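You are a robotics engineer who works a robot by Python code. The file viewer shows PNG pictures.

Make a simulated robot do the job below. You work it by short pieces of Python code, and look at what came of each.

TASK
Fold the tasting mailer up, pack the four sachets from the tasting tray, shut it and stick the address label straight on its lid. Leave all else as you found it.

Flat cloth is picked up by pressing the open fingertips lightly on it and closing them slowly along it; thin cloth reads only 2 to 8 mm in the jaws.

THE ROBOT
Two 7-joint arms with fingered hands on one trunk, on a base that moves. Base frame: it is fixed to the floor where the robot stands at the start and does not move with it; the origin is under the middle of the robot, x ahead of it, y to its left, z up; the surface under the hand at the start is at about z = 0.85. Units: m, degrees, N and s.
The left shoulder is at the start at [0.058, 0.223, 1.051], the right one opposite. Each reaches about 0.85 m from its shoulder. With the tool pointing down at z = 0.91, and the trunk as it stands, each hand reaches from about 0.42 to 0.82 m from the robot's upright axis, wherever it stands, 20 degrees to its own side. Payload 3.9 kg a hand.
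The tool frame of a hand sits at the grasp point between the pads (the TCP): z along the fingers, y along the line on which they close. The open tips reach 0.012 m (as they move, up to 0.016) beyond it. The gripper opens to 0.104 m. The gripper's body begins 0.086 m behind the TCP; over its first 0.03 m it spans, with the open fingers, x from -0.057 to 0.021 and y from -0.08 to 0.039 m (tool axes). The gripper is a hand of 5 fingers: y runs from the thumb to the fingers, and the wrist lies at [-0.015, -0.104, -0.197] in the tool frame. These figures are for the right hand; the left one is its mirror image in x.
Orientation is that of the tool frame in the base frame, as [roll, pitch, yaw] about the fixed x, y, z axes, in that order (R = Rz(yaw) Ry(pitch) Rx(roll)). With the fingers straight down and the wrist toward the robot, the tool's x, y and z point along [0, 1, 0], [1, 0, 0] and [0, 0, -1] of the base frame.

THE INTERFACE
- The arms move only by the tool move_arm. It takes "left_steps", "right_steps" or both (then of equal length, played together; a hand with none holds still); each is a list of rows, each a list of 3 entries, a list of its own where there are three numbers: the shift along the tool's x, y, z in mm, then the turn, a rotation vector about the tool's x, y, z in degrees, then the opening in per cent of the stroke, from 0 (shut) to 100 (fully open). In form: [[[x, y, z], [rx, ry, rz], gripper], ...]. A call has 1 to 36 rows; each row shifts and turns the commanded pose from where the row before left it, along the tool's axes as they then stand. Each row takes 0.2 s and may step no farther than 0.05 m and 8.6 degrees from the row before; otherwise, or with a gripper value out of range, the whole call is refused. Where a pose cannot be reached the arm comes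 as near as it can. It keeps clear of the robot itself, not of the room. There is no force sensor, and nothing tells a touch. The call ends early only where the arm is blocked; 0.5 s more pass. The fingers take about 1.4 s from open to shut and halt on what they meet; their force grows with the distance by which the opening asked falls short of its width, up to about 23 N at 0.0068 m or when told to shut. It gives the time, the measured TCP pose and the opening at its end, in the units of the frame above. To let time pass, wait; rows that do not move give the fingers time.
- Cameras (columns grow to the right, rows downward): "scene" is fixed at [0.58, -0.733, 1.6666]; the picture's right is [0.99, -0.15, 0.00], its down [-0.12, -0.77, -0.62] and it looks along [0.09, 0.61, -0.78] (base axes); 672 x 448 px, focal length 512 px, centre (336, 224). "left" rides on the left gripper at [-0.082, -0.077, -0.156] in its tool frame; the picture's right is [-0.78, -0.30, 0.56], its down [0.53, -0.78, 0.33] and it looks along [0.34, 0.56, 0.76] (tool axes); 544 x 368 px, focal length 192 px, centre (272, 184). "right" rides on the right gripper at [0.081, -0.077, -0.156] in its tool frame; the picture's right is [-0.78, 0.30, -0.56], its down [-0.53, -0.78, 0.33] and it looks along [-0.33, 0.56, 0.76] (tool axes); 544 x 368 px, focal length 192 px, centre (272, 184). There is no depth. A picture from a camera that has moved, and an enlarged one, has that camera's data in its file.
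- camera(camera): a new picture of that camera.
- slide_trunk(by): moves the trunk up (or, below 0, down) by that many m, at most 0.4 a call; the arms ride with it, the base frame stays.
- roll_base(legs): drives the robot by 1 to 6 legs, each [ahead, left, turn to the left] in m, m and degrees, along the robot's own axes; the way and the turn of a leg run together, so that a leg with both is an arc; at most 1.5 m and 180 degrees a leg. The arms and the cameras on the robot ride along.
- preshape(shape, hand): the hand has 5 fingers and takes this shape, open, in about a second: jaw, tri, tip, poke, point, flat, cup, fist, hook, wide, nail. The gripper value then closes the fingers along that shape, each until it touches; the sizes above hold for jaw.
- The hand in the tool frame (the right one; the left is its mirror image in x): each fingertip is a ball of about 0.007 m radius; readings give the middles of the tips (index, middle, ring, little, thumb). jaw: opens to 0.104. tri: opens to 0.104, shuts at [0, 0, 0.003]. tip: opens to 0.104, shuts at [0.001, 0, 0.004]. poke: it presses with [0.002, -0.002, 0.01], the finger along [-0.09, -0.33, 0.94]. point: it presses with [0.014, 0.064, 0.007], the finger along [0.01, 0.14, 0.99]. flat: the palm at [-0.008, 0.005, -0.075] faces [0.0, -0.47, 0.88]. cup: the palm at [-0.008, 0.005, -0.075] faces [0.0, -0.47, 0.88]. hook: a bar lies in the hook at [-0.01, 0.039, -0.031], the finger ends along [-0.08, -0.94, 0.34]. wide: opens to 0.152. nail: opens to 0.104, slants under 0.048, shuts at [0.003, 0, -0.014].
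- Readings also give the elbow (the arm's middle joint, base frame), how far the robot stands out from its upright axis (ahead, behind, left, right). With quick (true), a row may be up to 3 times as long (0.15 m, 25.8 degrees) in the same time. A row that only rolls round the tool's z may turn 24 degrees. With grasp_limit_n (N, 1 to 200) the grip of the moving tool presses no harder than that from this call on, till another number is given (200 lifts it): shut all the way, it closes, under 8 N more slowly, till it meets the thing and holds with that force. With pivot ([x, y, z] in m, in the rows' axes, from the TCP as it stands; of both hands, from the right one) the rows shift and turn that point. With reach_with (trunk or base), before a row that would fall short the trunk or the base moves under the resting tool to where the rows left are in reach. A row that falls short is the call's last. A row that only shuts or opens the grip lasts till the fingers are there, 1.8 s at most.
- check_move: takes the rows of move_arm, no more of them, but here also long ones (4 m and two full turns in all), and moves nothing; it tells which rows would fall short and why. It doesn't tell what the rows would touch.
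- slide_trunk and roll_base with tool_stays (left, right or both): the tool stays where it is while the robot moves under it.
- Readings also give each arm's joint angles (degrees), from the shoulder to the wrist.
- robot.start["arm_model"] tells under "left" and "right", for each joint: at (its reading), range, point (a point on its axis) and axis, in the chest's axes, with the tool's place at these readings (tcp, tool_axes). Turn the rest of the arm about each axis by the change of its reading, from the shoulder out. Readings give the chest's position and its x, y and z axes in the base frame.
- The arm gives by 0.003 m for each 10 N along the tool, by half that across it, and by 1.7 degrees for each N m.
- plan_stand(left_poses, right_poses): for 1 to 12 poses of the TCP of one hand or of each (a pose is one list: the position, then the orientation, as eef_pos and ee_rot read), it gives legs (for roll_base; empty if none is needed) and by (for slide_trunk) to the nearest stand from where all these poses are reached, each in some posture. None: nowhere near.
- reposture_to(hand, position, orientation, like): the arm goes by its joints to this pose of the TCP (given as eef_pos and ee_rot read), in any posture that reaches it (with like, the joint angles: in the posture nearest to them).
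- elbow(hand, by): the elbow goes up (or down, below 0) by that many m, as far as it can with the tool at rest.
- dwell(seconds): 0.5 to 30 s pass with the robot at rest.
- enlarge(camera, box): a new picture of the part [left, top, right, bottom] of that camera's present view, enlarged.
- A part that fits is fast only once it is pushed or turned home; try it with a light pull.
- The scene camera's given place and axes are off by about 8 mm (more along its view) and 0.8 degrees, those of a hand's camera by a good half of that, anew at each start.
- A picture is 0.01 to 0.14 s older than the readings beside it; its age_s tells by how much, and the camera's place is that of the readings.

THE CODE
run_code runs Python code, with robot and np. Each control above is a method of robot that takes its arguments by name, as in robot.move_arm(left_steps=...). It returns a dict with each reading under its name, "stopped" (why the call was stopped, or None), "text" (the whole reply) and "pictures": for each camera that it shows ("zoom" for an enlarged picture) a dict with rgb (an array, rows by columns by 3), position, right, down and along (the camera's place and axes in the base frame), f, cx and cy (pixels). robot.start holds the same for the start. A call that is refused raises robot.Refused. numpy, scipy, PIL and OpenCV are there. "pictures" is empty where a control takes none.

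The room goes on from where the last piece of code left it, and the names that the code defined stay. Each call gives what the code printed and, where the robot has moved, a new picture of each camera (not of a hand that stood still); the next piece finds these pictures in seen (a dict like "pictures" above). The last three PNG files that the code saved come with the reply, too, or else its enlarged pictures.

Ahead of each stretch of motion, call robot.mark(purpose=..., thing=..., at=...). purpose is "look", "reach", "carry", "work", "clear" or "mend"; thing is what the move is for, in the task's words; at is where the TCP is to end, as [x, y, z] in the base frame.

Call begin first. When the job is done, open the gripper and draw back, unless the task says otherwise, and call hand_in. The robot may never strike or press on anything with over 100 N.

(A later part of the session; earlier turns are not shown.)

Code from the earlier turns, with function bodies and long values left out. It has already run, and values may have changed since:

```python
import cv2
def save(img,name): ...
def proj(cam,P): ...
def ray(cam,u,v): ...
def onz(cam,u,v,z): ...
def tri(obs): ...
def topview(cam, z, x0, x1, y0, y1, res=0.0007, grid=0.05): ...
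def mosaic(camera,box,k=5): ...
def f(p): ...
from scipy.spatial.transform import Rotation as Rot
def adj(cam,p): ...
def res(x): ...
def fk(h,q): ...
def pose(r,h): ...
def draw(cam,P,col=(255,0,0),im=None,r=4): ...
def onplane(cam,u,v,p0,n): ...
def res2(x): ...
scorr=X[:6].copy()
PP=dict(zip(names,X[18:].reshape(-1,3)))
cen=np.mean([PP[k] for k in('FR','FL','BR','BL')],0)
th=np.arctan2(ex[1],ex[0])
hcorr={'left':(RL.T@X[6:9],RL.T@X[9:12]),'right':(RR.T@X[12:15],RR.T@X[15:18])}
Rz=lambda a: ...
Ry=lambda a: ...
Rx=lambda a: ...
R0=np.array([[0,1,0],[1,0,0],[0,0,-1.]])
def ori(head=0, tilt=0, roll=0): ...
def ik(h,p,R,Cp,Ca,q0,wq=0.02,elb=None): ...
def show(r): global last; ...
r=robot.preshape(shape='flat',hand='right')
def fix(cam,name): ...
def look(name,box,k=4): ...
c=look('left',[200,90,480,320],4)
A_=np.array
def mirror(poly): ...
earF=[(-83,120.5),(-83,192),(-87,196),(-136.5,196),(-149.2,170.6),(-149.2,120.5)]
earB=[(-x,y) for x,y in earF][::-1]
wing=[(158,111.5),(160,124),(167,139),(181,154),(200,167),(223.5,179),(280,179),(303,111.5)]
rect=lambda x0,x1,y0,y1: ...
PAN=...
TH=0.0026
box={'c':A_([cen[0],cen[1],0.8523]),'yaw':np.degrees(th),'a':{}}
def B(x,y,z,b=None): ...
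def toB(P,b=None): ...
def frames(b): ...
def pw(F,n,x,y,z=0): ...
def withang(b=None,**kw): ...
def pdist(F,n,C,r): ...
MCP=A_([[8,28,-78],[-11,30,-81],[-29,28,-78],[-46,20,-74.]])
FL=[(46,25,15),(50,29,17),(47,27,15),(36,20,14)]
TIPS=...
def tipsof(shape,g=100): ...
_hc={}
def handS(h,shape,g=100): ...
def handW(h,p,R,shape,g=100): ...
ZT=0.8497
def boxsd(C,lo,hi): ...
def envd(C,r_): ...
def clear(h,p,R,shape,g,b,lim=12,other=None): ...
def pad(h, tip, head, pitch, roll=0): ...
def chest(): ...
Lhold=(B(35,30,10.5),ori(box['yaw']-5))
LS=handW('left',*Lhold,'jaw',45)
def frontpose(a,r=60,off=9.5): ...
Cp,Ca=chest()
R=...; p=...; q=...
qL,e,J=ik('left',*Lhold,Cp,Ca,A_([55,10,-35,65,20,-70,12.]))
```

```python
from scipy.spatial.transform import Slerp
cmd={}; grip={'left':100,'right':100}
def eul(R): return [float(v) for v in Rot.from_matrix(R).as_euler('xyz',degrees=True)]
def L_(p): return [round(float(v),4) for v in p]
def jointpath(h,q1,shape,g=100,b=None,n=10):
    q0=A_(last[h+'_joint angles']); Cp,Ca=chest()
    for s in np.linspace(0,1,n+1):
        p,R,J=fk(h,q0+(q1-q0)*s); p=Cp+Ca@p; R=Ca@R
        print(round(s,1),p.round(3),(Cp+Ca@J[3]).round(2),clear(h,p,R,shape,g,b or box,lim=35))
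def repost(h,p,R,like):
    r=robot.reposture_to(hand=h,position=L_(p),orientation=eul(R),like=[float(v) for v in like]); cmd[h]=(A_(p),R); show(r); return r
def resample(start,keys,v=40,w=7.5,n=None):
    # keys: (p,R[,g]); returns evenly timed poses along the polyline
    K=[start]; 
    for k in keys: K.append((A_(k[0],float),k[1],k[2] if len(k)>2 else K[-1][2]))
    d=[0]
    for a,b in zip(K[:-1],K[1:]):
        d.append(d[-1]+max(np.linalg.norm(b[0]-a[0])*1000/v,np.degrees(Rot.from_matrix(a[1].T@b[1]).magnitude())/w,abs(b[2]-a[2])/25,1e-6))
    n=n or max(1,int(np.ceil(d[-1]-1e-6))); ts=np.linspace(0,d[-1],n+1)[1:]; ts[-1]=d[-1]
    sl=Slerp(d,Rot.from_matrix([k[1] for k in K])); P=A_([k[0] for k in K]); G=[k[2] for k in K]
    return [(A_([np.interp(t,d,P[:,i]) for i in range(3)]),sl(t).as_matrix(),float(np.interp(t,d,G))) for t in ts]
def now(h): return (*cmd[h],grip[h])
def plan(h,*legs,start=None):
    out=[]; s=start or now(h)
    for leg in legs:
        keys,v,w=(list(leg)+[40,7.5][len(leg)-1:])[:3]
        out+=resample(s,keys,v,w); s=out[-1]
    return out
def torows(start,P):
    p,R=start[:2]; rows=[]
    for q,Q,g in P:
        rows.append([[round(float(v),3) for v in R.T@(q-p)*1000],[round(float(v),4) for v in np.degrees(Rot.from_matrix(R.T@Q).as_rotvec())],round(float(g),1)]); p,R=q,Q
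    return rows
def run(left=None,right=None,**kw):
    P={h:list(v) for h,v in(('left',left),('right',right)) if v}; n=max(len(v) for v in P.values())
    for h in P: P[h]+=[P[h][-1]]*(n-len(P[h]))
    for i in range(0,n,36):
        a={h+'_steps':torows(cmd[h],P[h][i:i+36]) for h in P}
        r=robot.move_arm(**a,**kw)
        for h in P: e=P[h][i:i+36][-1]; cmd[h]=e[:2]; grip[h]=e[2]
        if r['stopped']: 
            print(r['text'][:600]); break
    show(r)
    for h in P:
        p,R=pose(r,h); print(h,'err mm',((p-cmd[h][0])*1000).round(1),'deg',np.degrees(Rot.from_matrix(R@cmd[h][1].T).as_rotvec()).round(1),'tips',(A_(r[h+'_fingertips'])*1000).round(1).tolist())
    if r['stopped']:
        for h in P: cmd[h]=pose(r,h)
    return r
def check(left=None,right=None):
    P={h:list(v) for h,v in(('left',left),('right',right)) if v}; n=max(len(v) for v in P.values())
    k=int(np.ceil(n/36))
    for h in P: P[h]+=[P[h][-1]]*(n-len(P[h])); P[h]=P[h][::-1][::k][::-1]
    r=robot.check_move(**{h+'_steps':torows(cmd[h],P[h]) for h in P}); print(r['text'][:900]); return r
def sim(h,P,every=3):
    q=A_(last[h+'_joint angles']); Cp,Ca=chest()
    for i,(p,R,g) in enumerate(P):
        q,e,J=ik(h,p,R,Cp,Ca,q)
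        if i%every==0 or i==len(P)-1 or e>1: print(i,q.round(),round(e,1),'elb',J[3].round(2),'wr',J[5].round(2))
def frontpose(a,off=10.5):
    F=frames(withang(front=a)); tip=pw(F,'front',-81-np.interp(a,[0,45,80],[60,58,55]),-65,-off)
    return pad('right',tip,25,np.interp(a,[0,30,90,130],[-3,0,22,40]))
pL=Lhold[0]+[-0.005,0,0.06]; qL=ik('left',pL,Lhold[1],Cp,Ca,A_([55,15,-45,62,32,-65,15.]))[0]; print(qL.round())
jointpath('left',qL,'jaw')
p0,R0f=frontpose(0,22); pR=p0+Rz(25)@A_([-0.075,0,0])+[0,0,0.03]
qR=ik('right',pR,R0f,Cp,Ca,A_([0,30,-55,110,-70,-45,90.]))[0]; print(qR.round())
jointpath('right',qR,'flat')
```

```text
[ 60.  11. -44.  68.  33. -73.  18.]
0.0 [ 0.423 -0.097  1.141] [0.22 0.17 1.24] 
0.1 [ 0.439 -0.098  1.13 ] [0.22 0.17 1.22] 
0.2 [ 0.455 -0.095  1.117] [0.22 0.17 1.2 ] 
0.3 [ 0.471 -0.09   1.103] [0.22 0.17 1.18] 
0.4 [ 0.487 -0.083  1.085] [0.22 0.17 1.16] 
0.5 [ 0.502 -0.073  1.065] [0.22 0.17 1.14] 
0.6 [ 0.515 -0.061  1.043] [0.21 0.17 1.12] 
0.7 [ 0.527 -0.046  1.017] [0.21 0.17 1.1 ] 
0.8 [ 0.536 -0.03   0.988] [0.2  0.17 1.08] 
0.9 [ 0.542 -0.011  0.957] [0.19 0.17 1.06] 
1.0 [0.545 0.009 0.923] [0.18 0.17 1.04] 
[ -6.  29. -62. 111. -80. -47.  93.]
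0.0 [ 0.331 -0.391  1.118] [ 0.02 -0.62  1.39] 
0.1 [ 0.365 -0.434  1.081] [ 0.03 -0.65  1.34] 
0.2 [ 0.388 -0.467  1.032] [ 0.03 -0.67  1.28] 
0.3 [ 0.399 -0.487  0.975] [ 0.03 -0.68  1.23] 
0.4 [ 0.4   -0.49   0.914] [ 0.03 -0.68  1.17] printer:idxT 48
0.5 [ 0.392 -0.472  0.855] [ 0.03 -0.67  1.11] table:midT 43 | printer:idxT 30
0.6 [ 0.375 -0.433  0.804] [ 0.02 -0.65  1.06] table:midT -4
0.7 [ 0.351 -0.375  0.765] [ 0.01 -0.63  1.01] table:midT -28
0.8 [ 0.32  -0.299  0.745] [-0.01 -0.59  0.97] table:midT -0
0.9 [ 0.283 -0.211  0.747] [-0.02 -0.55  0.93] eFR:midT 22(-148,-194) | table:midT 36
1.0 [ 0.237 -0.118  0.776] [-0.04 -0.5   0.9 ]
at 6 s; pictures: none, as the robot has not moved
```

```python
for h in('left','right'): cmd[h]=pose(last,h)
PR=plan('right',([(pR+[0,-0.03,0.03],R0f),(pR+[0,0,-0.02],R0f)],40,7))
sim('right',PR,2)
for p,R,g in PR: print(p.round(3),clear('right',p,R,'flat',100,box,30))
PL=plan('left',([(pL,Lhold[1],45)],35,7)); sim('left',PL,2)
check(PL,PR)
```

```text
0 [ -1. 121.   9. 139.  75. -47.  69.] 0.0 elb [ 0.03 -0.63  1.37] wr [ 0.21 -0.4   1.28]
1 [-11. 120.  13. 142.  60. -46.  80.] 15.6 elb [ 0.06 -0.63  1.36] wr [ 0.21 -0.39  1.24]
2 [-23. 123.  16. 142.  43. -43.  94.] 37.7 elb [ 0.1  -0.62  1.36] wr [ 0.21 -0.38  1.21]
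3 [-37. 129.  18. 142.  20. -46. 114.] 53.4 elb [ 0.15 -0.59  1.35] wr [ 0.21 -0.36  1.16]
4 [-53. 140.  17. 142.  -4. -60. 136.] 58.8 elb [ 0.21 -0.53  1.33] wr [ 0.19 -0.34  1.1 ]
5 [-64. 145.  17. 142. -15. -73. 142.] 52.1 elb [ 0.25 -0.51  1.29] wr [ 0.17 -0.34  1.05]
6 [-64. 145.  14. 142. -22. -73. 144.] 64.7 elb [ 0.25 -0.51  1.29] wr [ 0.16 -0.35  1.05]
7 [-64. 145.  12. 142. -27. -72. 145.] 94.2 elb [ 0.25 -0.51  1.29] wr [ 0.16 -0.35  1.05]
8 [-64. 145.  11. 142. -31. -71. 145.] 129.9 elb [ 0.25 -0.51  1.29] wr [ 0.16 -0.36  1.05]
9 [-64. 145.  11. 142. -35. -70. 144.] 167.8 elb [ 0.25 -0.51  1.29] wr [ 0.16 -0.36  1.04]
10 [-64. 145.  11. 142. -36. -68. 143.] 202.3 elb [ 0.25 -0.51  1.29] wr [ 0.16 -0.36  1.05]
11 [-64. 145.  13. 142. -34. -66. 143.] 233.7 elb [ 0.25 -0.51  1.29] wr [ 0.16 -0.35  1.05]
[ 0.324 -0.369  1.086] 
[ 0.315 -0.346  1.057] 
[ 0.306 -0.322  1.027] 
[ 0.296 -0.299  0.998] 
[ 0.287 -0.276  0.968] 
[ 0.278 -0.253  0.939] 
[ 0.269 -0.23   0.909] 
[ 0.26  -0.206  0.879] 
[ 0.251 -0.183  0.85 ] 
[ 0.242 -0.16   0.82 ] 
[ 0.237 -0.138  0.789] 
[ 0.237 -0.119  0.756] 
0 [ 95.  14. -74.  91.  58. -95.  69.] 0.0 elb [0.22 0.19 1.22] wr [ 0.34 -0.08  1.31]
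2 [ 89.  18. -76.  89.  55. -85.  61.] 0.0 elb [0.21 0.21 1.19] wr [ 0.37 -0.05  1.26]
4 [ 84.  21. -78.  83.  53. -75.  52.] 0.0 elb [0.2  0.22 1.16] wr [ 0.4  -0.01  1.2 ]
6 [ 79.  21. -79.  74.  54. -64.  41.] 0.0 elb [0.2  0.22 1.14] wr [0.43 0.02 1.15]
7 [ 77.  20. -80.  68.  56. -58.  34.] 0.0 elb [0.2  0.22 1.12] wr [0.44 0.04 1.12]
right hand would fall short: row 2, 3, 4, 5, 6, 7, 8, 9, 10, 11, 12 (row 2: joint 4 at its end (1 is at the shoulder); short by 0.014 m and 2.0 degrees; another posture of the arm reaches the last pose; with reach_with the robot looks for a place from which the rows are in reach)
left fingertips at the last pose, as now bent (base frame): [[0.6, -0.007, 0.921], [0.604, 0.01, 0.92], [0.608, 0.027, 0.924], [0.607, 0.042, 0.943], [0.486, 0.02, 0.922]]
right fingertips at the last pose, as now bent (base frame): [[0.277, -0.086, 0.841], [0.296, -0.102, 0.84], [0.297, -0.125, 0.84], [0.285, -0.155, 0.833], [0.22, -0.072, 0.824]]
at 6 s; pictures: scene
```

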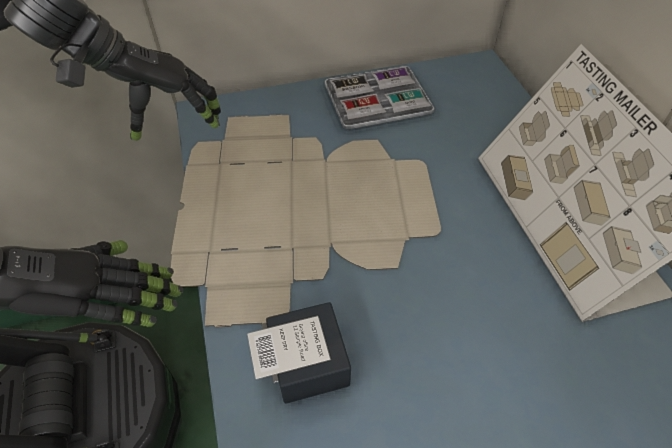

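```python
for tip,hd,pt in[((0.33,-0.16,0.98),25,20),((0.35,-0.18,1.02),25,25),((0.36,-0.2,1.05),22,30)]:
    p,R=pad('right',tip,hd,pt)
    q,e,J=ik('right',p,R,Cp,Ca,A_([10,45,-45,130,-10,-60,60.]))
    print(tip,q.round(),e,J[3].round(2)); jointpath('right',q,'flat',n=6)
```

```text
(0.33, -0.16, 0.98) [ 35.  44. -76. 142. -11. -81.  69.] 45.20746076080809 [ 0.14 -0.55  0.99]
0.0 [ 0.331 -0.391  1.118] [ 0.02 -0.62  1.39] 
0.2 [ 0.332 -0.442  1.055] [ 0.01 -0.66  1.32] 
0.3 [ 0.326 -0.449  0.984] [ 0.02 -0.68  1.24] 
0.5 [ 0.32  -0.416  0.924] [ 0.04 -0.68  1.16] 
0.7 [ 0.313 -0.35   0.885] [ 0.07 -0.65  1.09] table:midT 51
0.8 [ 0.299 -0.263  0.876] [ 0.1  -0.61  1.03] 
1.0 [ 0.273 -0.169  0.899] [ 0.14 -0.55  0.99] 
(0.35, -0.18, 1.02) [ 50.  47. -63. 142.  23. -85.  62.] 58.342131762270355 [ 0.18 -0.56  1.05]
0.0 [ 0.331 -0.391  1.118] [ 0.02 -0.62  1.39] 
0.2 [ 0.328 -0.429  1.076] [ 0.01 -0.66  1.32] 
0.3 [ 0.325 -0.43   1.026] [ 0.02 -0.68  1.25] 
0.5 [ 0.325 -0.398  0.983] [ 0.04 -0.68  1.17] 
0.7 [ 0.325 -0.341  0.955] [ 0.08 -0.66  1.11] 
0.8 [ 0.321 -0.268  0.948] [ 0.13 -0.62  1.07] 
1.0 [ 0.308 -0.19   0.961] [ 0.18 -0.56  1.05] 
(0.36, -0.2, 1.05) [  49.   39.  -44.  142.   39. -103.   54.] 53.01426105471977 [ 0.2  -0.53  1.03]
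0.0 [ 0.331 -0.391  1.118] [ 0.02 -0.62  1.39] 
0.2 [ 0.324 -0.423  1.085] [ 0.01 -0.66  1.31] 
0.3 [ 0.319 -0.423  1.046] [ 0.02 -0.68  1.23] 
0.5 [ 0.319 -0.394  1.013] [ 0.05 -0.68  1.16] 
0.7 [ 0.32  -0.343  0.995] [ 0.09 -0.65  1.1 ] 
0.8 [ 0.318 -0.279  0.995] [ 0.15 -0.6   1.05] 
1.0 [ 0.308 -0.211  1.014] [ 0.2  -0.53  1.03]
at 6 s; pictures: none, as the robot has not moved
```

```python
q0=A_(last['right_joint angles']); out=[]
for tip,hd,pt in[((0.31,-0.12,0.93),25,5),((0.32,-0.10,0.95),28,8),((0.33,-0.07,0.97),30,12),((0.38,-0.10,0.97),25,15),((0.43,-0.13,0.99),25,22),((0.33,-0.08,0.92),25,5)]:
    p,R=pad('right',tip,hd,pt)
    for el in[(0.1,-0.5,0.9),(0.08,-0.62,1.0),(0.06,-0.66,1.1)]:
        q,e,J=ik('right',p,R,Cp,Ca,A_([10,45,-45,130,-10,-60,60.]),0.002,elb=A_(el))
        m=9;zz=9;mb=999
        for s in np.linspace(0,1,21):
            pp,RR_,_=fk('right',q0+(q-q0)*s); pp=Cp+Ca@pp; C,r_,n=handW('right',pp,Ca@RR_,'flat')
            m=min(m,min(d.min() for d in envd(C,r_).values())); zz=min(zz,pp[2]-p[2]); mb=min(mb,min(pdist(frames(box),k,C,r_)[0].min() for k in('front','eFR')))
        print(tip,q.round(),round(e,1),J[3].round(2),'clear',round(m,3),round(mb),'sink',round(zz,3))
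```

```text
(0.31, -0.12, 0.93) [ 20.  40. -84. 133. -50. -72.  80.] 0.0 [ 0.08 -0.54  0.95] clear 0.001 15 sink -0.044
(0.31, -0.12, 0.93) [ 22.  40. -87. 133. -49. -73.  82.] 0.0 [ 0.09 -0.54  0.95] clear 0.001 15 sink -0.044
(0.31, -0.12, 0.93) [ 26.  40. -91. 133. -49. -75.  84.] 0.0 [ 0.1  -0.54  0.96] clear 0.0 15 sink -0.044
(0.32, -0.1, 0.95) [ 18.  38. -75. 136. -38. -69.  69.] 0.0 [ 0.08 -0.53  0.94] clear 0.018 28 sink -0.046
(0.32, -0.1, 0.95) [ 25.  39. -82. 136. -38. -73.  73.] 0.0 [ 0.1  -0.53  0.95] clear 0.017 30 sink -0.045
(0.32, -0.1, 0.95) [ 30.  39. -88. 136. -38. -76.  77.] 0.0 [ 0.12 -0.53  0.96] clear 0.017 31 sink -0.044
(0.33, -0.07, 0.97) [ 20.  30. -69. 138. -25. -74.  56.] 0.0 [ 0.09 -0.5   0.92] clear 0.029 36 sink -0.054
(0.33, -0.07, 0.97) [ 29.  33. -77. 138. -25. -78.  64.] 0.0 [ 0.12 -0.5   0.95] clear 0.03 38 sink -0.051
(0.33, -0.07, 0.97) [ 37.  34. -85. 138. -24. -81.  71.] 0.0 [ 0.15 -0.5   0.97] clear 0.031 40 sink -0.048
(0.38, -0.1, 0.97) [ 19.  30. -58. 136. -16. -75.  51.] 0.0 [ 0.09 -0.49  0.92] clear 0.045 56 sink -0.039
(0.38, -0.1, 0.97) [ 32.  35. -70. 136. -15. -79.  64.] 0.0 [ 0.14 -0.51  0.96] clear 0.044 60 sink -0.036
(0.38, -0.1, 0.97) [ 42.  37. -81. 136. -14. -81.  73.] 0.0 [ 0.17 -0.52  0.99] clear 0.044 63 sink -0.033
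(0.43, -0.13, 0.99) [ 22.  26. -40. 135.   5. -82.  36.] 0.0 [ 0.1  -0.48  0.92] clear 0.044 103 sink -0.025
(0.43, -0.13, 0.99) [ 37.  38. -57. 135.   8. -80.  55.] 0.0 [ 0.16 -0.53  0.99] clear 0.041 108 sink -0.02
(0.43, -0.13, 0.99) [ 52.  43. -73. 135.   9. -78.  68.] 0.0 [ 0.19 -0.54  1.04] clear 0.04 112 sink -0.015
(0.33, -0.08, 0.92) [ 20.  32. -81. 126. -47. -70.  77.] 0.0 [ 0.09 -0.5   0.93] clear -0.016 -3 sink -0.048
(0.33, -0.08, 0.92) [ 24.  33. -85. 126. -46. -73.  80.] 0.0 [ 0.1  -0.5   0.93] clear -0.016 -3 sink -0.048
(0.33, -0.08, 0.92) [ 28.  33. -89. 126. -45. -75.  82.] 0.0 [ 0.12 -0.5   0.94] clear -0.017 -3 sink -0.047
at 6 s; pictures: none, as the robot has not moved
```

```python
robot.mark(purpose='reach',thing='tasting mailer',at=L_(Lhold[0]))
repost('left',pL,Lhold[1],[58,10,-40,68,29,-74,15])
p,R=pad('right',(0.38,-0.10,0.97),25,15)
robot.mark(purpose='reach',thing='tasting mailer front wall',at=L_(p0))
repost('right',p,R,[19,30,-58,136,-16,-75,51])
```

```text
t 8.6 stopped None
left [0.5453, 0.009, 0.9234] [-179.9, 0.1, 79.7] w 0.1038 jaw q [57.7, 9.6, -39.9, 69.0, 30.2, -74.4, 15.9] elb [0.1793, 0.1605, 1.0292]
right [0.3326, -0.3918, 1.1161] [-179.7, -0.1, 97.6] w 0.0 flat q [3.8, 124.6, 7.3, 132.4, 92.0, -48.2, 54.7] elb [0.0192, -0.6237, 1.3879]
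Traceback (most recent call last):
  File "code21", line 6, in <module>
    repost('right',p,R,[19,30,-58,136,-16,-75,51])
    ~~~~~~^^^^^^^^^^^^^^^^^^^^^^^^^^^^^^^^^^^^^^^^
  File "code17", line 12, in repost
    r=robot.reposture_to(hand=h,position=L_(p),orientation=eul(R),like=[float(v) for v in like]); cmd[h]=(A_(p),R); show(r); return r
Refused: it found no way there; nothing moved
at 9 s; pictures: scene, left
```

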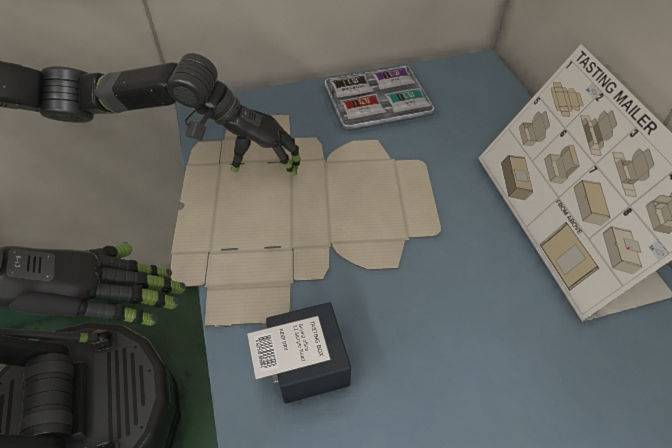

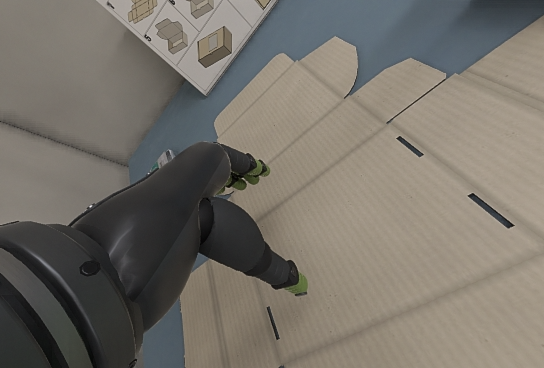

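```python
Cp,Ca=chest(); q0=A_(last['right_joint angles'])
for tip,hd,pt,el in[((0.43,-0.15,0.99),25,22,(0.1,-0.53,0.95)),((0.43,-0.22,1.02),20,28,(0.1,-0.55,0.98)),((0.44,-0.28,1.05),15,32,(0.1,-0.58,1.0))]:
    p,R=pad('right',tip,hd,pt)
    q,e,J=ik('right',p,R,Cp,Ca,A_([10,45,-45,130,-10,-60,60.]),0.002,elb=A_(el))
    m=9;zz=9;dev=0; a=cmd['right'][0]; u=(p-a)/np.linalg.norm(p-a)
    for s in np.linspace(0,1,21):
        pp,RR_,_=fk('right',q0+(q-q0)*s); pp=Cp+Ca@pp; C,r_,n=handW('right',pp,Ca@RR_,'flat')
        m=min(m,min(d.min() for d in envd(C,r_).values())); zz=min(zz,pp[2]-p[2]); dev=max(dev,np.linalg.norm(np.cross(pp-a,u)))
    print(tip,q.round(),round(e,1),J[3].round(2),'clear',round(m,3),'sink',round(zz,3),'dev',round(dev,3))
    if m>0.035 and e<1:
        try:
            repost('right',p,R,q); break
        except robot.Refused as ex_: print(ex_)
```

```text
(0.43, -0.15, 0.99) [ 24.  35. -42. 136.   8. -78.  42.] 0.0 [ 0.11 -0.52  0.95] clear 0.052 sink -0.017 dev 0.117
it found no way there; nothing moved
(0.43, -0.22, 1.02) [ 27.  41. -30. 142.  24. -90.  42.] 1.2 [ 0.12 -0.55  0.98] clear 0.086 sink -0.01 dev 0.089
(0.44, -0.28, 1.05) [ 31.  46. -20. 142.  37. -98.  43.] 0.1 [ 0.13 -0.57  1.01] clear 0.117 sink -0.005 dev 0.068
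it found no way there; nothing moved
at 9 s; pictures: scene
```

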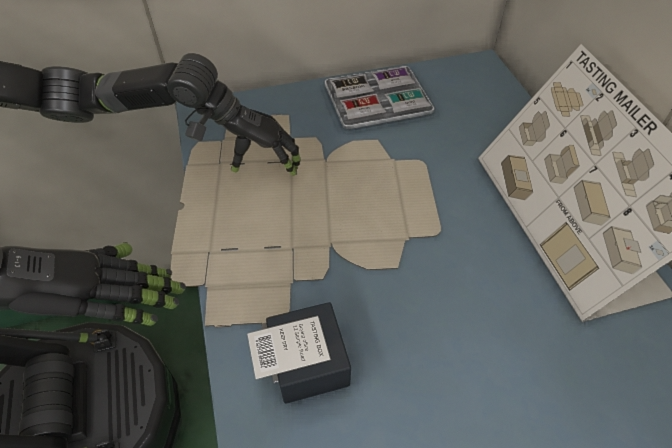

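```python
r=robot.elbow(hand='right',by=-0.33); show(r); print(r['text'][:300])
PR=plan('right',([(pR+[0,-0.03,0.03],R0f),(pR+[0,0,-0.02],R0f)],40,7))
sim('right',PR,2); check(None,PR)
```

```text
t 11.1 stopped None
left [0.5443, 0.0097, 0.922] [-179.8, 0.1, 79.6] w 0.1038 jaw q [57.3, 9.0, -38.6, 69.2, 29.2, -75.1, 15.1] elb [0.1783, 0.1607, 1.0263]
right [0.3328, -0.3919, 1.1156] [-179.7, -0.1, 97.6] w 0.0 flat q [-58.5, 99.4, 84.8, 132.4, 81.1, -81.9, 52.4] elb [0.0765, -0.668, 1.2308]
time_s: 11.1
left_eef_pos: [0.5443, 0.0097, 0.922]
left_ee_rot: [-179.8, 0.1, 79.6]
left_gripper_width: 0.1038
left_shape: jaw
left_fingertips: [[-0.0057, 0.058, 0.0036], [0.0111, 0.0585, 0.0032], [0.0278, 0.06, -0.0008], [0.0443, 0.057, -0.0187], [0.0005, -0.0587, 0.0016]]
left_joint angles: [57.3,
0 [-62.  98.  82. 139.  72. -76.  59.] 0.0 elb [ 0.07 -0.67  1.22] wr [ 0.21 -0.4   1.28]
1 [-64. 100.  76. 142.  63. -70.  65.] 15.3 elb [ 0.08 -0.67  1.22] wr [ 0.21 -0.39  1.24]
2 [-64. 103.  66. 142.  51. -63.  71.] 37.6 elb [ 0.1  -0.66  1.23] wr [ 0.21 -0.38  1.21]
3 [-64. 109.  53. 142.  33. -57.  85.] 53.6 elb [ 0.13 -0.64  1.24] wr [ 0.21 -0.36  1.16]
4 [-64. 123.  35. 142.   4. -59. 113.] 59.4 elb [ 0.18 -0.6   1.26] wr [ 0.19 -0.34  1.1 ]
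5 [-64. 145.  17. 142. -15. -74. 142.] 52.6 elb [ 0.25 -0.51  1.29] wr [ 0.17 -0.34  1.05]
6 [-64. 145.  14. 142. -22. -73. 144.] 64.2 elb [ 0.25 -0.51  1.29] wr [ 0.16 -0.35  1.05]
7 [-64. 145.  12. 142. -27. -72. 145.] 93.3 elb [ 0.25 -0.51  1.29] wr [ 0.16 -0.35  1.05]
8 [-64. 145.  11. 142. -32. -71. 145.] 128.7 elb [ 0.25 -0.51  1.29] wr [ 0.16 -0.36  1.04]
9 [-64. 145.  11. 142. -35. -70. 144.] 166.6 elb [ 0.25 -0.51  1.29] wr [ 0.16 -0.36  1.04]
10 [-64. 145.  11. 142. -36. -69. 143.] 201.0 elb [ 0.25 -0.51  1.29] wr [ 0.16 -0.36  1.04]
11 [-64. 145.  13. 142. -34. -66. 143.] 232.4 elb [ 0.25 -0.51  1.29] wr [ 0.16 -0.35  1.04]
right hand would fall short: row 2, 3, 4, 5, 6, 7, 8, 9, 10, 11, 12 (row 2: joint 4 at its end (1 is at the shoulder); short by 0.014 m and 2.0 degrees; another posture of the arm reaches the last pose; with reach_with the robot looks for a place from which the rows are in reach)
right fingertips at the last pose, as now bent (base frame): [[0.277, -0.086, 0.838], [0.296, -0.102, 0.846], [0.296, -0.126, 0.843], [0.285, -0.157, 0.836], [0.225, -0.08, 0.83]]
at 11 s; pictures: scene
```

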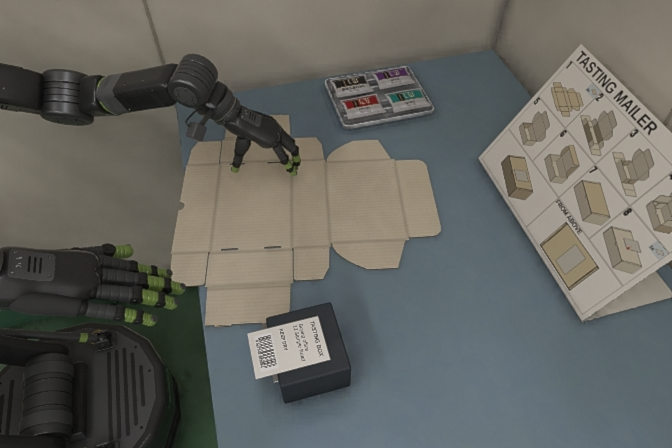

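```python
Cp,Ca=chest(); q0=A_(last['right_joint angles']); cands=[]
for tip,hd,pt in[((0.45,-0.17,0.98),28,25),((0.47,-0.2,0.99),25,30),((0.48,-0.25,1.02),20,32),((0.5,-0.3,1.04),15,35),((0.42,-0.13,0.95),30,20)]:
  for el in[(0.05,-0.5,0.92),(0.05,-0.62,1.0),(0.02,-0.68,1.1)]:
    p,R=pad('right',tip,hd,pt)
    q,e,J=ik('right',p,R,Cp,Ca,A_([10,45,-45,130,-10,-60,60.]),0.002,elb=A_(el))
    m=9;zz=9;dev=0; a=cmd['right'][0]; u=(p-a)/np.linalg.norm(p-a)
    for s in np.linspace(0,1,21):
        pp,RR_,_=fk('right',q0+(q-q0)*s); pp=Cp+Ca@pp; C,r_,n=handW('right',pp,Ca@RR_,'flat')
        m=min(m,min(d.min() for d in envd(C,r_).values())); zz=min(zz,pp[2]-p[2]); dev=max(dev,np.linalg.norm(np.cross(pp-a,u)))
    print(tip,q.round(),round(e,1),J[3].round(2),'clear',round(m,3),'sink',round(zz,3),'dev',round(dev,3)); cands.append((p,R,q,m))
```

```text
(0.45, -0.17, 0.98) [ 17.  27. -24. 133.  18. -79.  22.] 0.0 [ 0.08 -0.49  0.92] clear 0.032 sink -0.031 dev 0.19
(0.45, -0.17, 0.98) [ 31.  45. -44. 133.  20. -72.  44.] 0.0 [ 0.13 -0.56  0.99] clear 0.035 sink -0.01 dev 0.154
(0.45, -0.17, 0.98) [ 48.  53. -64. 133.  20. -66.  58.] 0.0 [ 0.16 -0.59  1.06] clear 0.042 sink -0.0 dev 0.134
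(0.47, -0.2, 0.99) [ 22.  26. -19. 131.  24. -89.  20.] 0.0 [ 0.11 -0.48  0.92] clear 0.029 sink -0.032 dev 0.187
(0.47, -0.2, 0.99) [ 35.  45. -39. 131.  30. -78.  41.] 0.0 [ 0.14 -0.56  1.  ] clear 0.04 sink -0.009 dev 0.146
(0.47, -0.2, 0.99) [ 53.  55. -61. 131.  32. -70.  55.] 0.0 [ 0.17 -0.59  1.08] clear 0.055 sink 0.0 dev 0.121
(0.48, -0.25, 1.02) [ 26.  27. -12. 132.  28. -98.  20.] 0.0 [ 0.13 -0.48  0.94] clear 0.052 sink -0.032 dev 0.177
(0.48, -0.25, 1.02) [ 36.  48. -30. 132.  37. -85.  40.] 0.0 [ 0.14 -0.57  1.02] clear 0.07 sink -0.01 dev 0.132
(0.48, -0.25, 1.02) [ 55.  60. -55. 132.  41. -74.  54.] 0.0 [ 0.15 -0.61  1.1 ] clear 0.083 sink -0.0 dev 0.104
(0.5, -0.3, 1.04) [  31.   28.   -6.  128.   31. -105.   19.] 0.0 [ 0.15 -0.49  0.95] clear 0.071 sink -0.032 dev 0.177
(0.5, -0.3, 1.04) [ 38.  49. -24. 128.  43. -91.  38.] 0.0 [ 0.15 -0.58  1.03] clear 0.09 sink -0.01 dev 0.129
(0.5, -0.3, 1.04) [ 57.  63. -50. 128.  50. -77.  50.] 0.0 [ 0.15 -0.62  1.12] clear 0.101 sink -0.001 dev 0.097
(0.42, -0.13, 0.95) [ 12.  30. -36. 132.   5. -66.  30.] 0.0 [ 0.06 -0.5   0.91] clear 0.041 sink -0.031 dev 0.204
(0.42, -0.13, 0.95) [ 28.  42. -55. 132.   3. -65.  51.] 0.0 [ 0.12 -0.55  0.97] clear 0.025 sink -0.013 dev 0.179
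(0.42, -0.13, 0.95) [ 41.  47. -70. 132.   2. -65.  64.] 0.0 [ 0.15 -0.56  1.02] clear 0.02 sink -0.004 dev 0.167
at 11 s; pictures: none, as the robot has not moved
```

```python
for i in(5,7,8,10,11):
    p,R,q,m=cands[i]
    try:
        repost('right',p,R,q); print('took',i); break
    except robot.Refused as ex_: print(i,ex_)
```

```text
t 16.4 stopped None
left [0.5451, 0.009, 0.9226] [-179.8, 0.1, 79.6] w 0.1038 jaw q [57.1, 9.0, -38.8, 69.0, 29.2, -74.7, 15.2] elb [0.1808, 0.1609, 1.0274]
right [0.3787, -0.2325, 0.9527] [168.1, -0.1, 115.1] w 0.0 flat q [49.5, 54.1, -58.6, 131.1, 31.1, -70.7, 53.9] elb [0.1602, -0.5901, 1.0693]
took 5
at 16 s; pictures: scene, right
```

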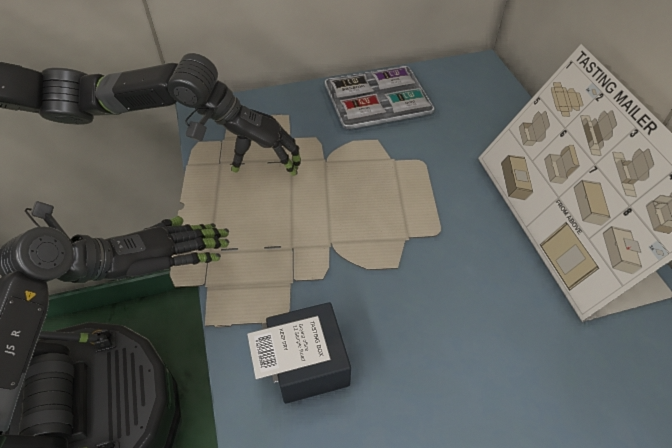

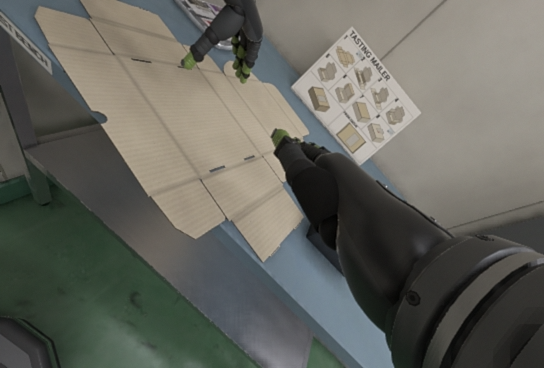

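```python
def audit(h,P,shape,b=None,other=None,lim=12,every=1):
    for i,(p,R,g) in enumerate(P):
        if i%every==0 or i==len(P)-1:
            s=clear(h,p,R,shape,g,b(i) if callable(b) else (b or box),lim,other)
            if s: print(i,s)
keys=[pad('right',(0.375,-0.125,0.915),27,15),pad('right',(0.325,-0.095,0.868),28,5),pad('right',(0.32,-0.09,0.84),27,-1),pad('right',(0.335,-0.085,0.829),25,-3),frontpose(0,22)]
PR=plan('right',(keys[:2],35,6),(keys[2:],18,5))
PL=plan('left',([(Lhold[0]+[0,0,0.012],Lhold[1],45)],12,7),([(Lhold[0]+[0,0,-0.0015],Lhold[1],45)],4,7))
audit('right',PR,'flat',other=LS,lim=20); sim('right',PR,2); print(len(PR),len(PL)); check(PL,PR)
```

```text
6 front:ringT 18(-174,-118)
7 front:ringT 15(-177,-116)
8 front:ringT 18(-179,-114)
9 front:ringT 17(-174,-111)
10 front:ringT 16(-164,-106)
11 front:midT 13(-154,-73) | table:midT 26
12 front:mid2 12(-156,-74) | eFR:lit2 19(-161,-125) | table:midT 11
0 [ 44.  52. -61. 133.  20. -69.  58.] 0.0 elb [ 0.15 -0.58  1.05] wr [ 0.23 -0.29  1.09]
2 [ 32.  47. -66. 134.  -4. -67.  64.] 0.0 elb [ 0.13 -0.57  1.  ] wr [ 0.18 -0.27  1.03]
4 [ 21.  42. -72. 130. -29. -63.  71.] 0.0 elb [ 0.09 -0.55  0.96] wr [ 0.13 -0.25  0.97]
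6 [ 13.  36. -77. 118. -55. -57.  85.] 0.0 elb [ 0.05 -0.53  0.93] wr [ 0.08 -0.23  0.89]
8 [ 11.  33. -79. 108. -68. -56.  97.] 0.0 elb [ 0.04 -0.51  0.92] wr [ 0.08 -0.22  0.84]
10 [ 12.  28. -78. 100. -74. -57. 103.] 0.0 elb [ 0.05 -0.49  0.91] wr [ 0.09 -0.2   0.81]
12 [ 15.  26. -77.  96. -71. -54. 103.] 0.0 elb [ 0.06 -0.47  0.91] wr [ 0.12 -0.19  0.81]
13 9
every row is in reach
left fingertips at the last pose, as now bent (base frame): [[0.606, -0.008, 0.858], [0.61, 0.009, 0.857], [0.614, 0.025, 0.861], [0.614, 0.041, 0.88], [0.492, 0.019, 0.859]]
right fingertips at the last pose, as now bent (base frame): [[0.347, -0.055, 0.826], [0.366, -0.071, 0.834], [0.366, -0.094, 0.831], [0.354, -0.125, 0.824], [0.294, -0.048, 0.819]]
at 16 s; pictures: scene
```

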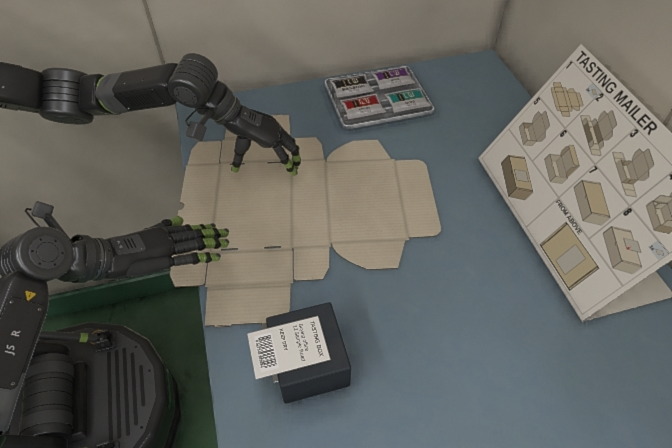

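```python
robot.mark(purpose='reach',thing='tasting mailer front wall',at=L_(PR[-1][0]))
r=run(PL,PR)
```

```text
t 19.5 stopped None
left [0.5504, 0.0082, 0.8643] [179.7, 0.0, 79.6] w 0.0483 jaw q [53.6, 7.6, -39.8, 62.6, 27.3, -66.0, 13.6] elb [0.1703, 0.1496, 1.0138]
right [0.3036, -0.0859, 0.7453] [135.0, 0.0, 114.9] w 0.0 flat q [14.4, 25.5, -76.3, 96.8, -71.2, -54.2, 101.9] elb [0.0595, -0.4705, 0.906]
left err mm [ 0.5 -0.3  3. ] deg [-0.1 -0.3 -0. ] tips [[-6.5, 29.6, 3.9], [11.5, 30.0, 4.8], [27.5, 30.8, -0.4], [42.4, 33.3, -12.3], [0.5, -32.8, 2.8]]
right err mm [-1.8  0.9 -0.4] deg [-0.  -0.  -0.1] tips [[11.1, 94.2, -21.0], [-11.1, 106.5, -19.1], [-32.1, 96.6, -24.1], [-55.0, 74.5, -36.7], [40.1, 56.3, -47.9]]
at 20 s; pictures: scene, right, left
```

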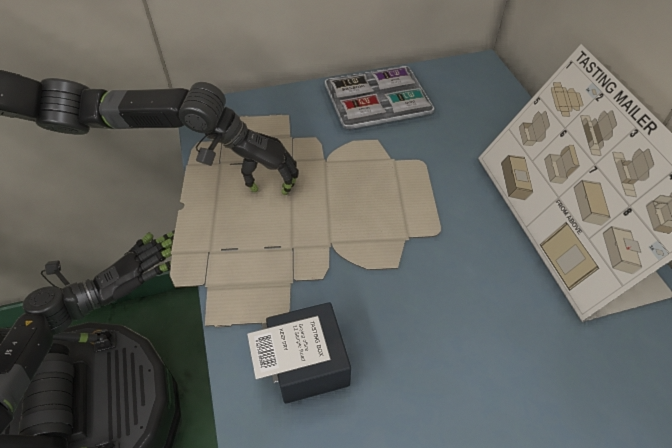

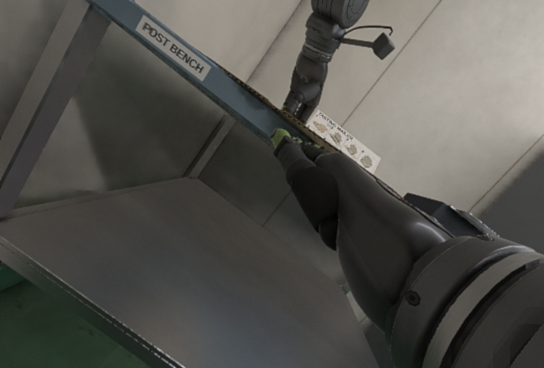

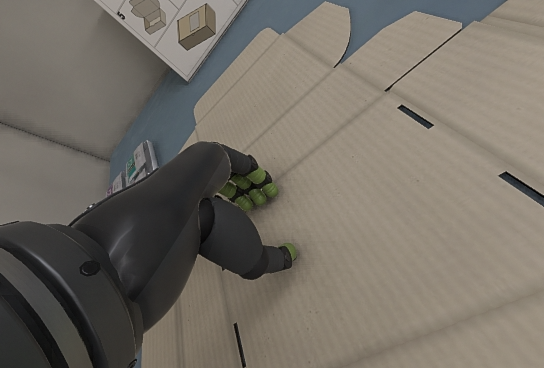

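```python
TIPS['flat']=A_([[11.1,94.2,-21.0],[-11.1,106.5,-19.1],[-32.1,96.6,-24.1],[-55.0,74.5,-36.7],[40.1,56.3,-47.9]]); _hc.clear()
def frontpose(a,off=10.5):
    F=frames(withang(front=a)); tip=pw(F,'front',-81-np.interp(a,[0,45,80],[60,58,55]),-65,-off)
    return pad('right',tip,25,np.interp(a,[0,30,90,130],[0,2,22,40]))
angs=[0,8,18,29,40,52,64,76,88,98,106,112]
PR=[(*frontpose(a),100) for a in angs]
audit('right',PR,'flat',lambda i:withang(front=angs[i]),other=LS,lim=8)
robot.mark(purpose='work',thing='tasting mailer front wall',at=L_(PR[-1][0]))
r=run(None,PR)
def wire(cam,b,names=None,col=(255,0,0),im=None):
    im=cam['rgb'].copy() if im is None else im; F=frames(b)
    for n in names or PAN:
        P=A_([pw(F,n,x,y,TH*500) for x,y in PAN[n][3]])
        if ((P-cam['position'])@cam['along']).min()<0.02: continue
        cv2.polylines(im,[(proj(cam,P)*16-8).astype(np.int32)],True,col,1,cv2.LINE_AA,4)
    return im
c=look('scene',[150,100,340,330],4); save(wire(c,withang(front=112),['base','front','eFR','eFL']),'a.png')
```

```text
0 front:ring2 0(-159,-99) | table:midT 11
1 front:midT 2(-141,-65) | table:midT 12
2 front:midT 2(-140,-65)
3 front:midT 2(-140,-65)
4 front:midT 2(-139,-65)
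5 front:ringT 2(-137,-89)
6 front:ringT 1(-137,-89)
7 front:ringT 1(-136,-89)
8 front:ringT 1(-137,-89)
9 front:ringT 1(-138,-89)
10 front:ringT 1(-139,-89)
11 front:ringT 2(-139,-88)
t 22.5 stopped None
left [0.5509, 0.0087, 0.8635] [180.0, 0.1, 79.7] w 0.0354 jaw q [53.6, 7.6, -39.8, 62.6, 27.4, -66.2, 13.6] elb [0.1703, 0.1496, 1.0138]
right [0.3392, -0.109, 0.8677] [170.1, -0.3, 115.1] w 0.0 flat q [36.7, 27.0, -62.6, 121.3, 8.0, -81.1, 53.8] elb [0.1669, -0.4673, 0.9608]
right err mm [-0.4  0.1 -0.7] deg [0.2 0.3 0.1] tips [[11.1, 94.2, -21.0], [-10.6, 108.3, -21.6], [-31.9, 95.3, -21.6], [-55.0, 74.5, -36.7], [40.1, 56.3, -47.9]]
at 23 s; pictures: scene, right, left, a.png
```

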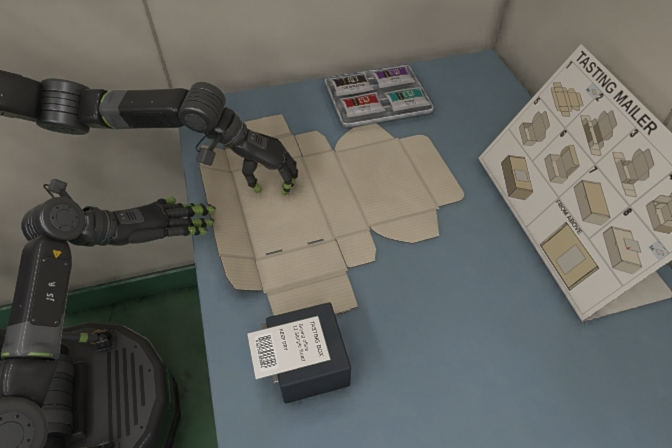

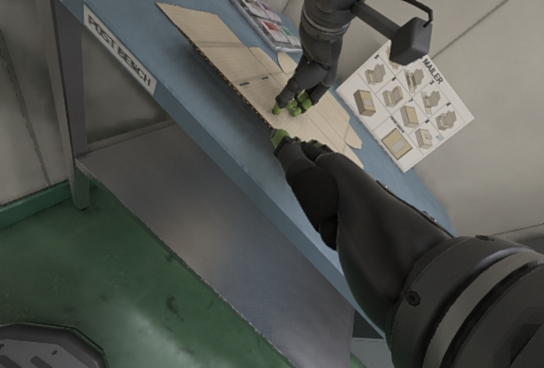

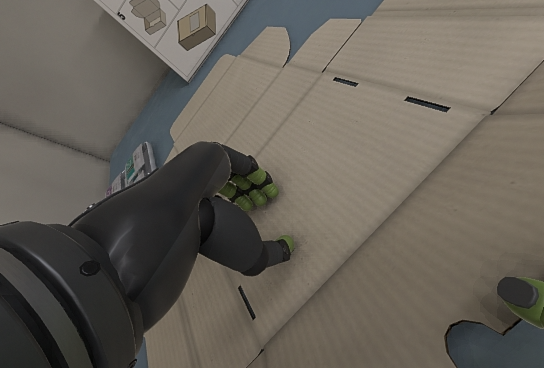

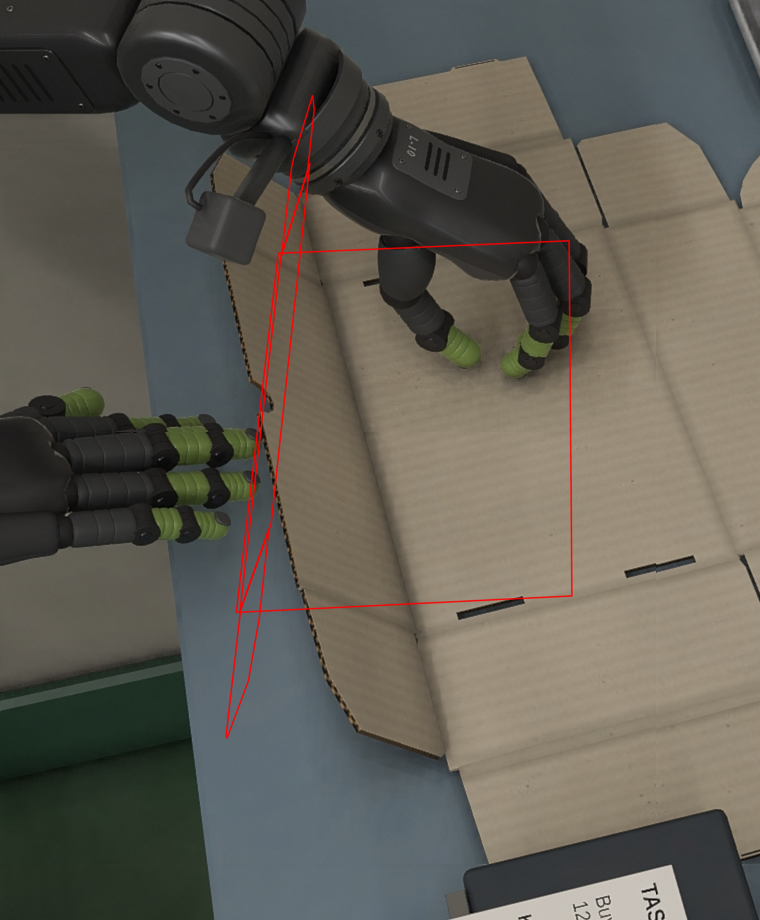

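```python
print(last['left_fingertips'])
cs=look('scene',[180,90,480,400],4); save(cs['rgb'],'a.png')
cl=look('left',[130,0,544,368],3); save(cl['rgb'],'b.png')
cr=look('right',[100,0,400,220],4); save(cr['rgb'],'c.png')
```

```text
[[-0.0062, 0.0198, 0.0021], [0.0104, 0.0246, 0.0017], [0.0275, 0.0308, -0.0004], [0.0424, 0.0333, -0.0123], [-0.0008, -0.0113, -0.0019]]
at 23 s; pictures: a.png, b.png, c.png
```

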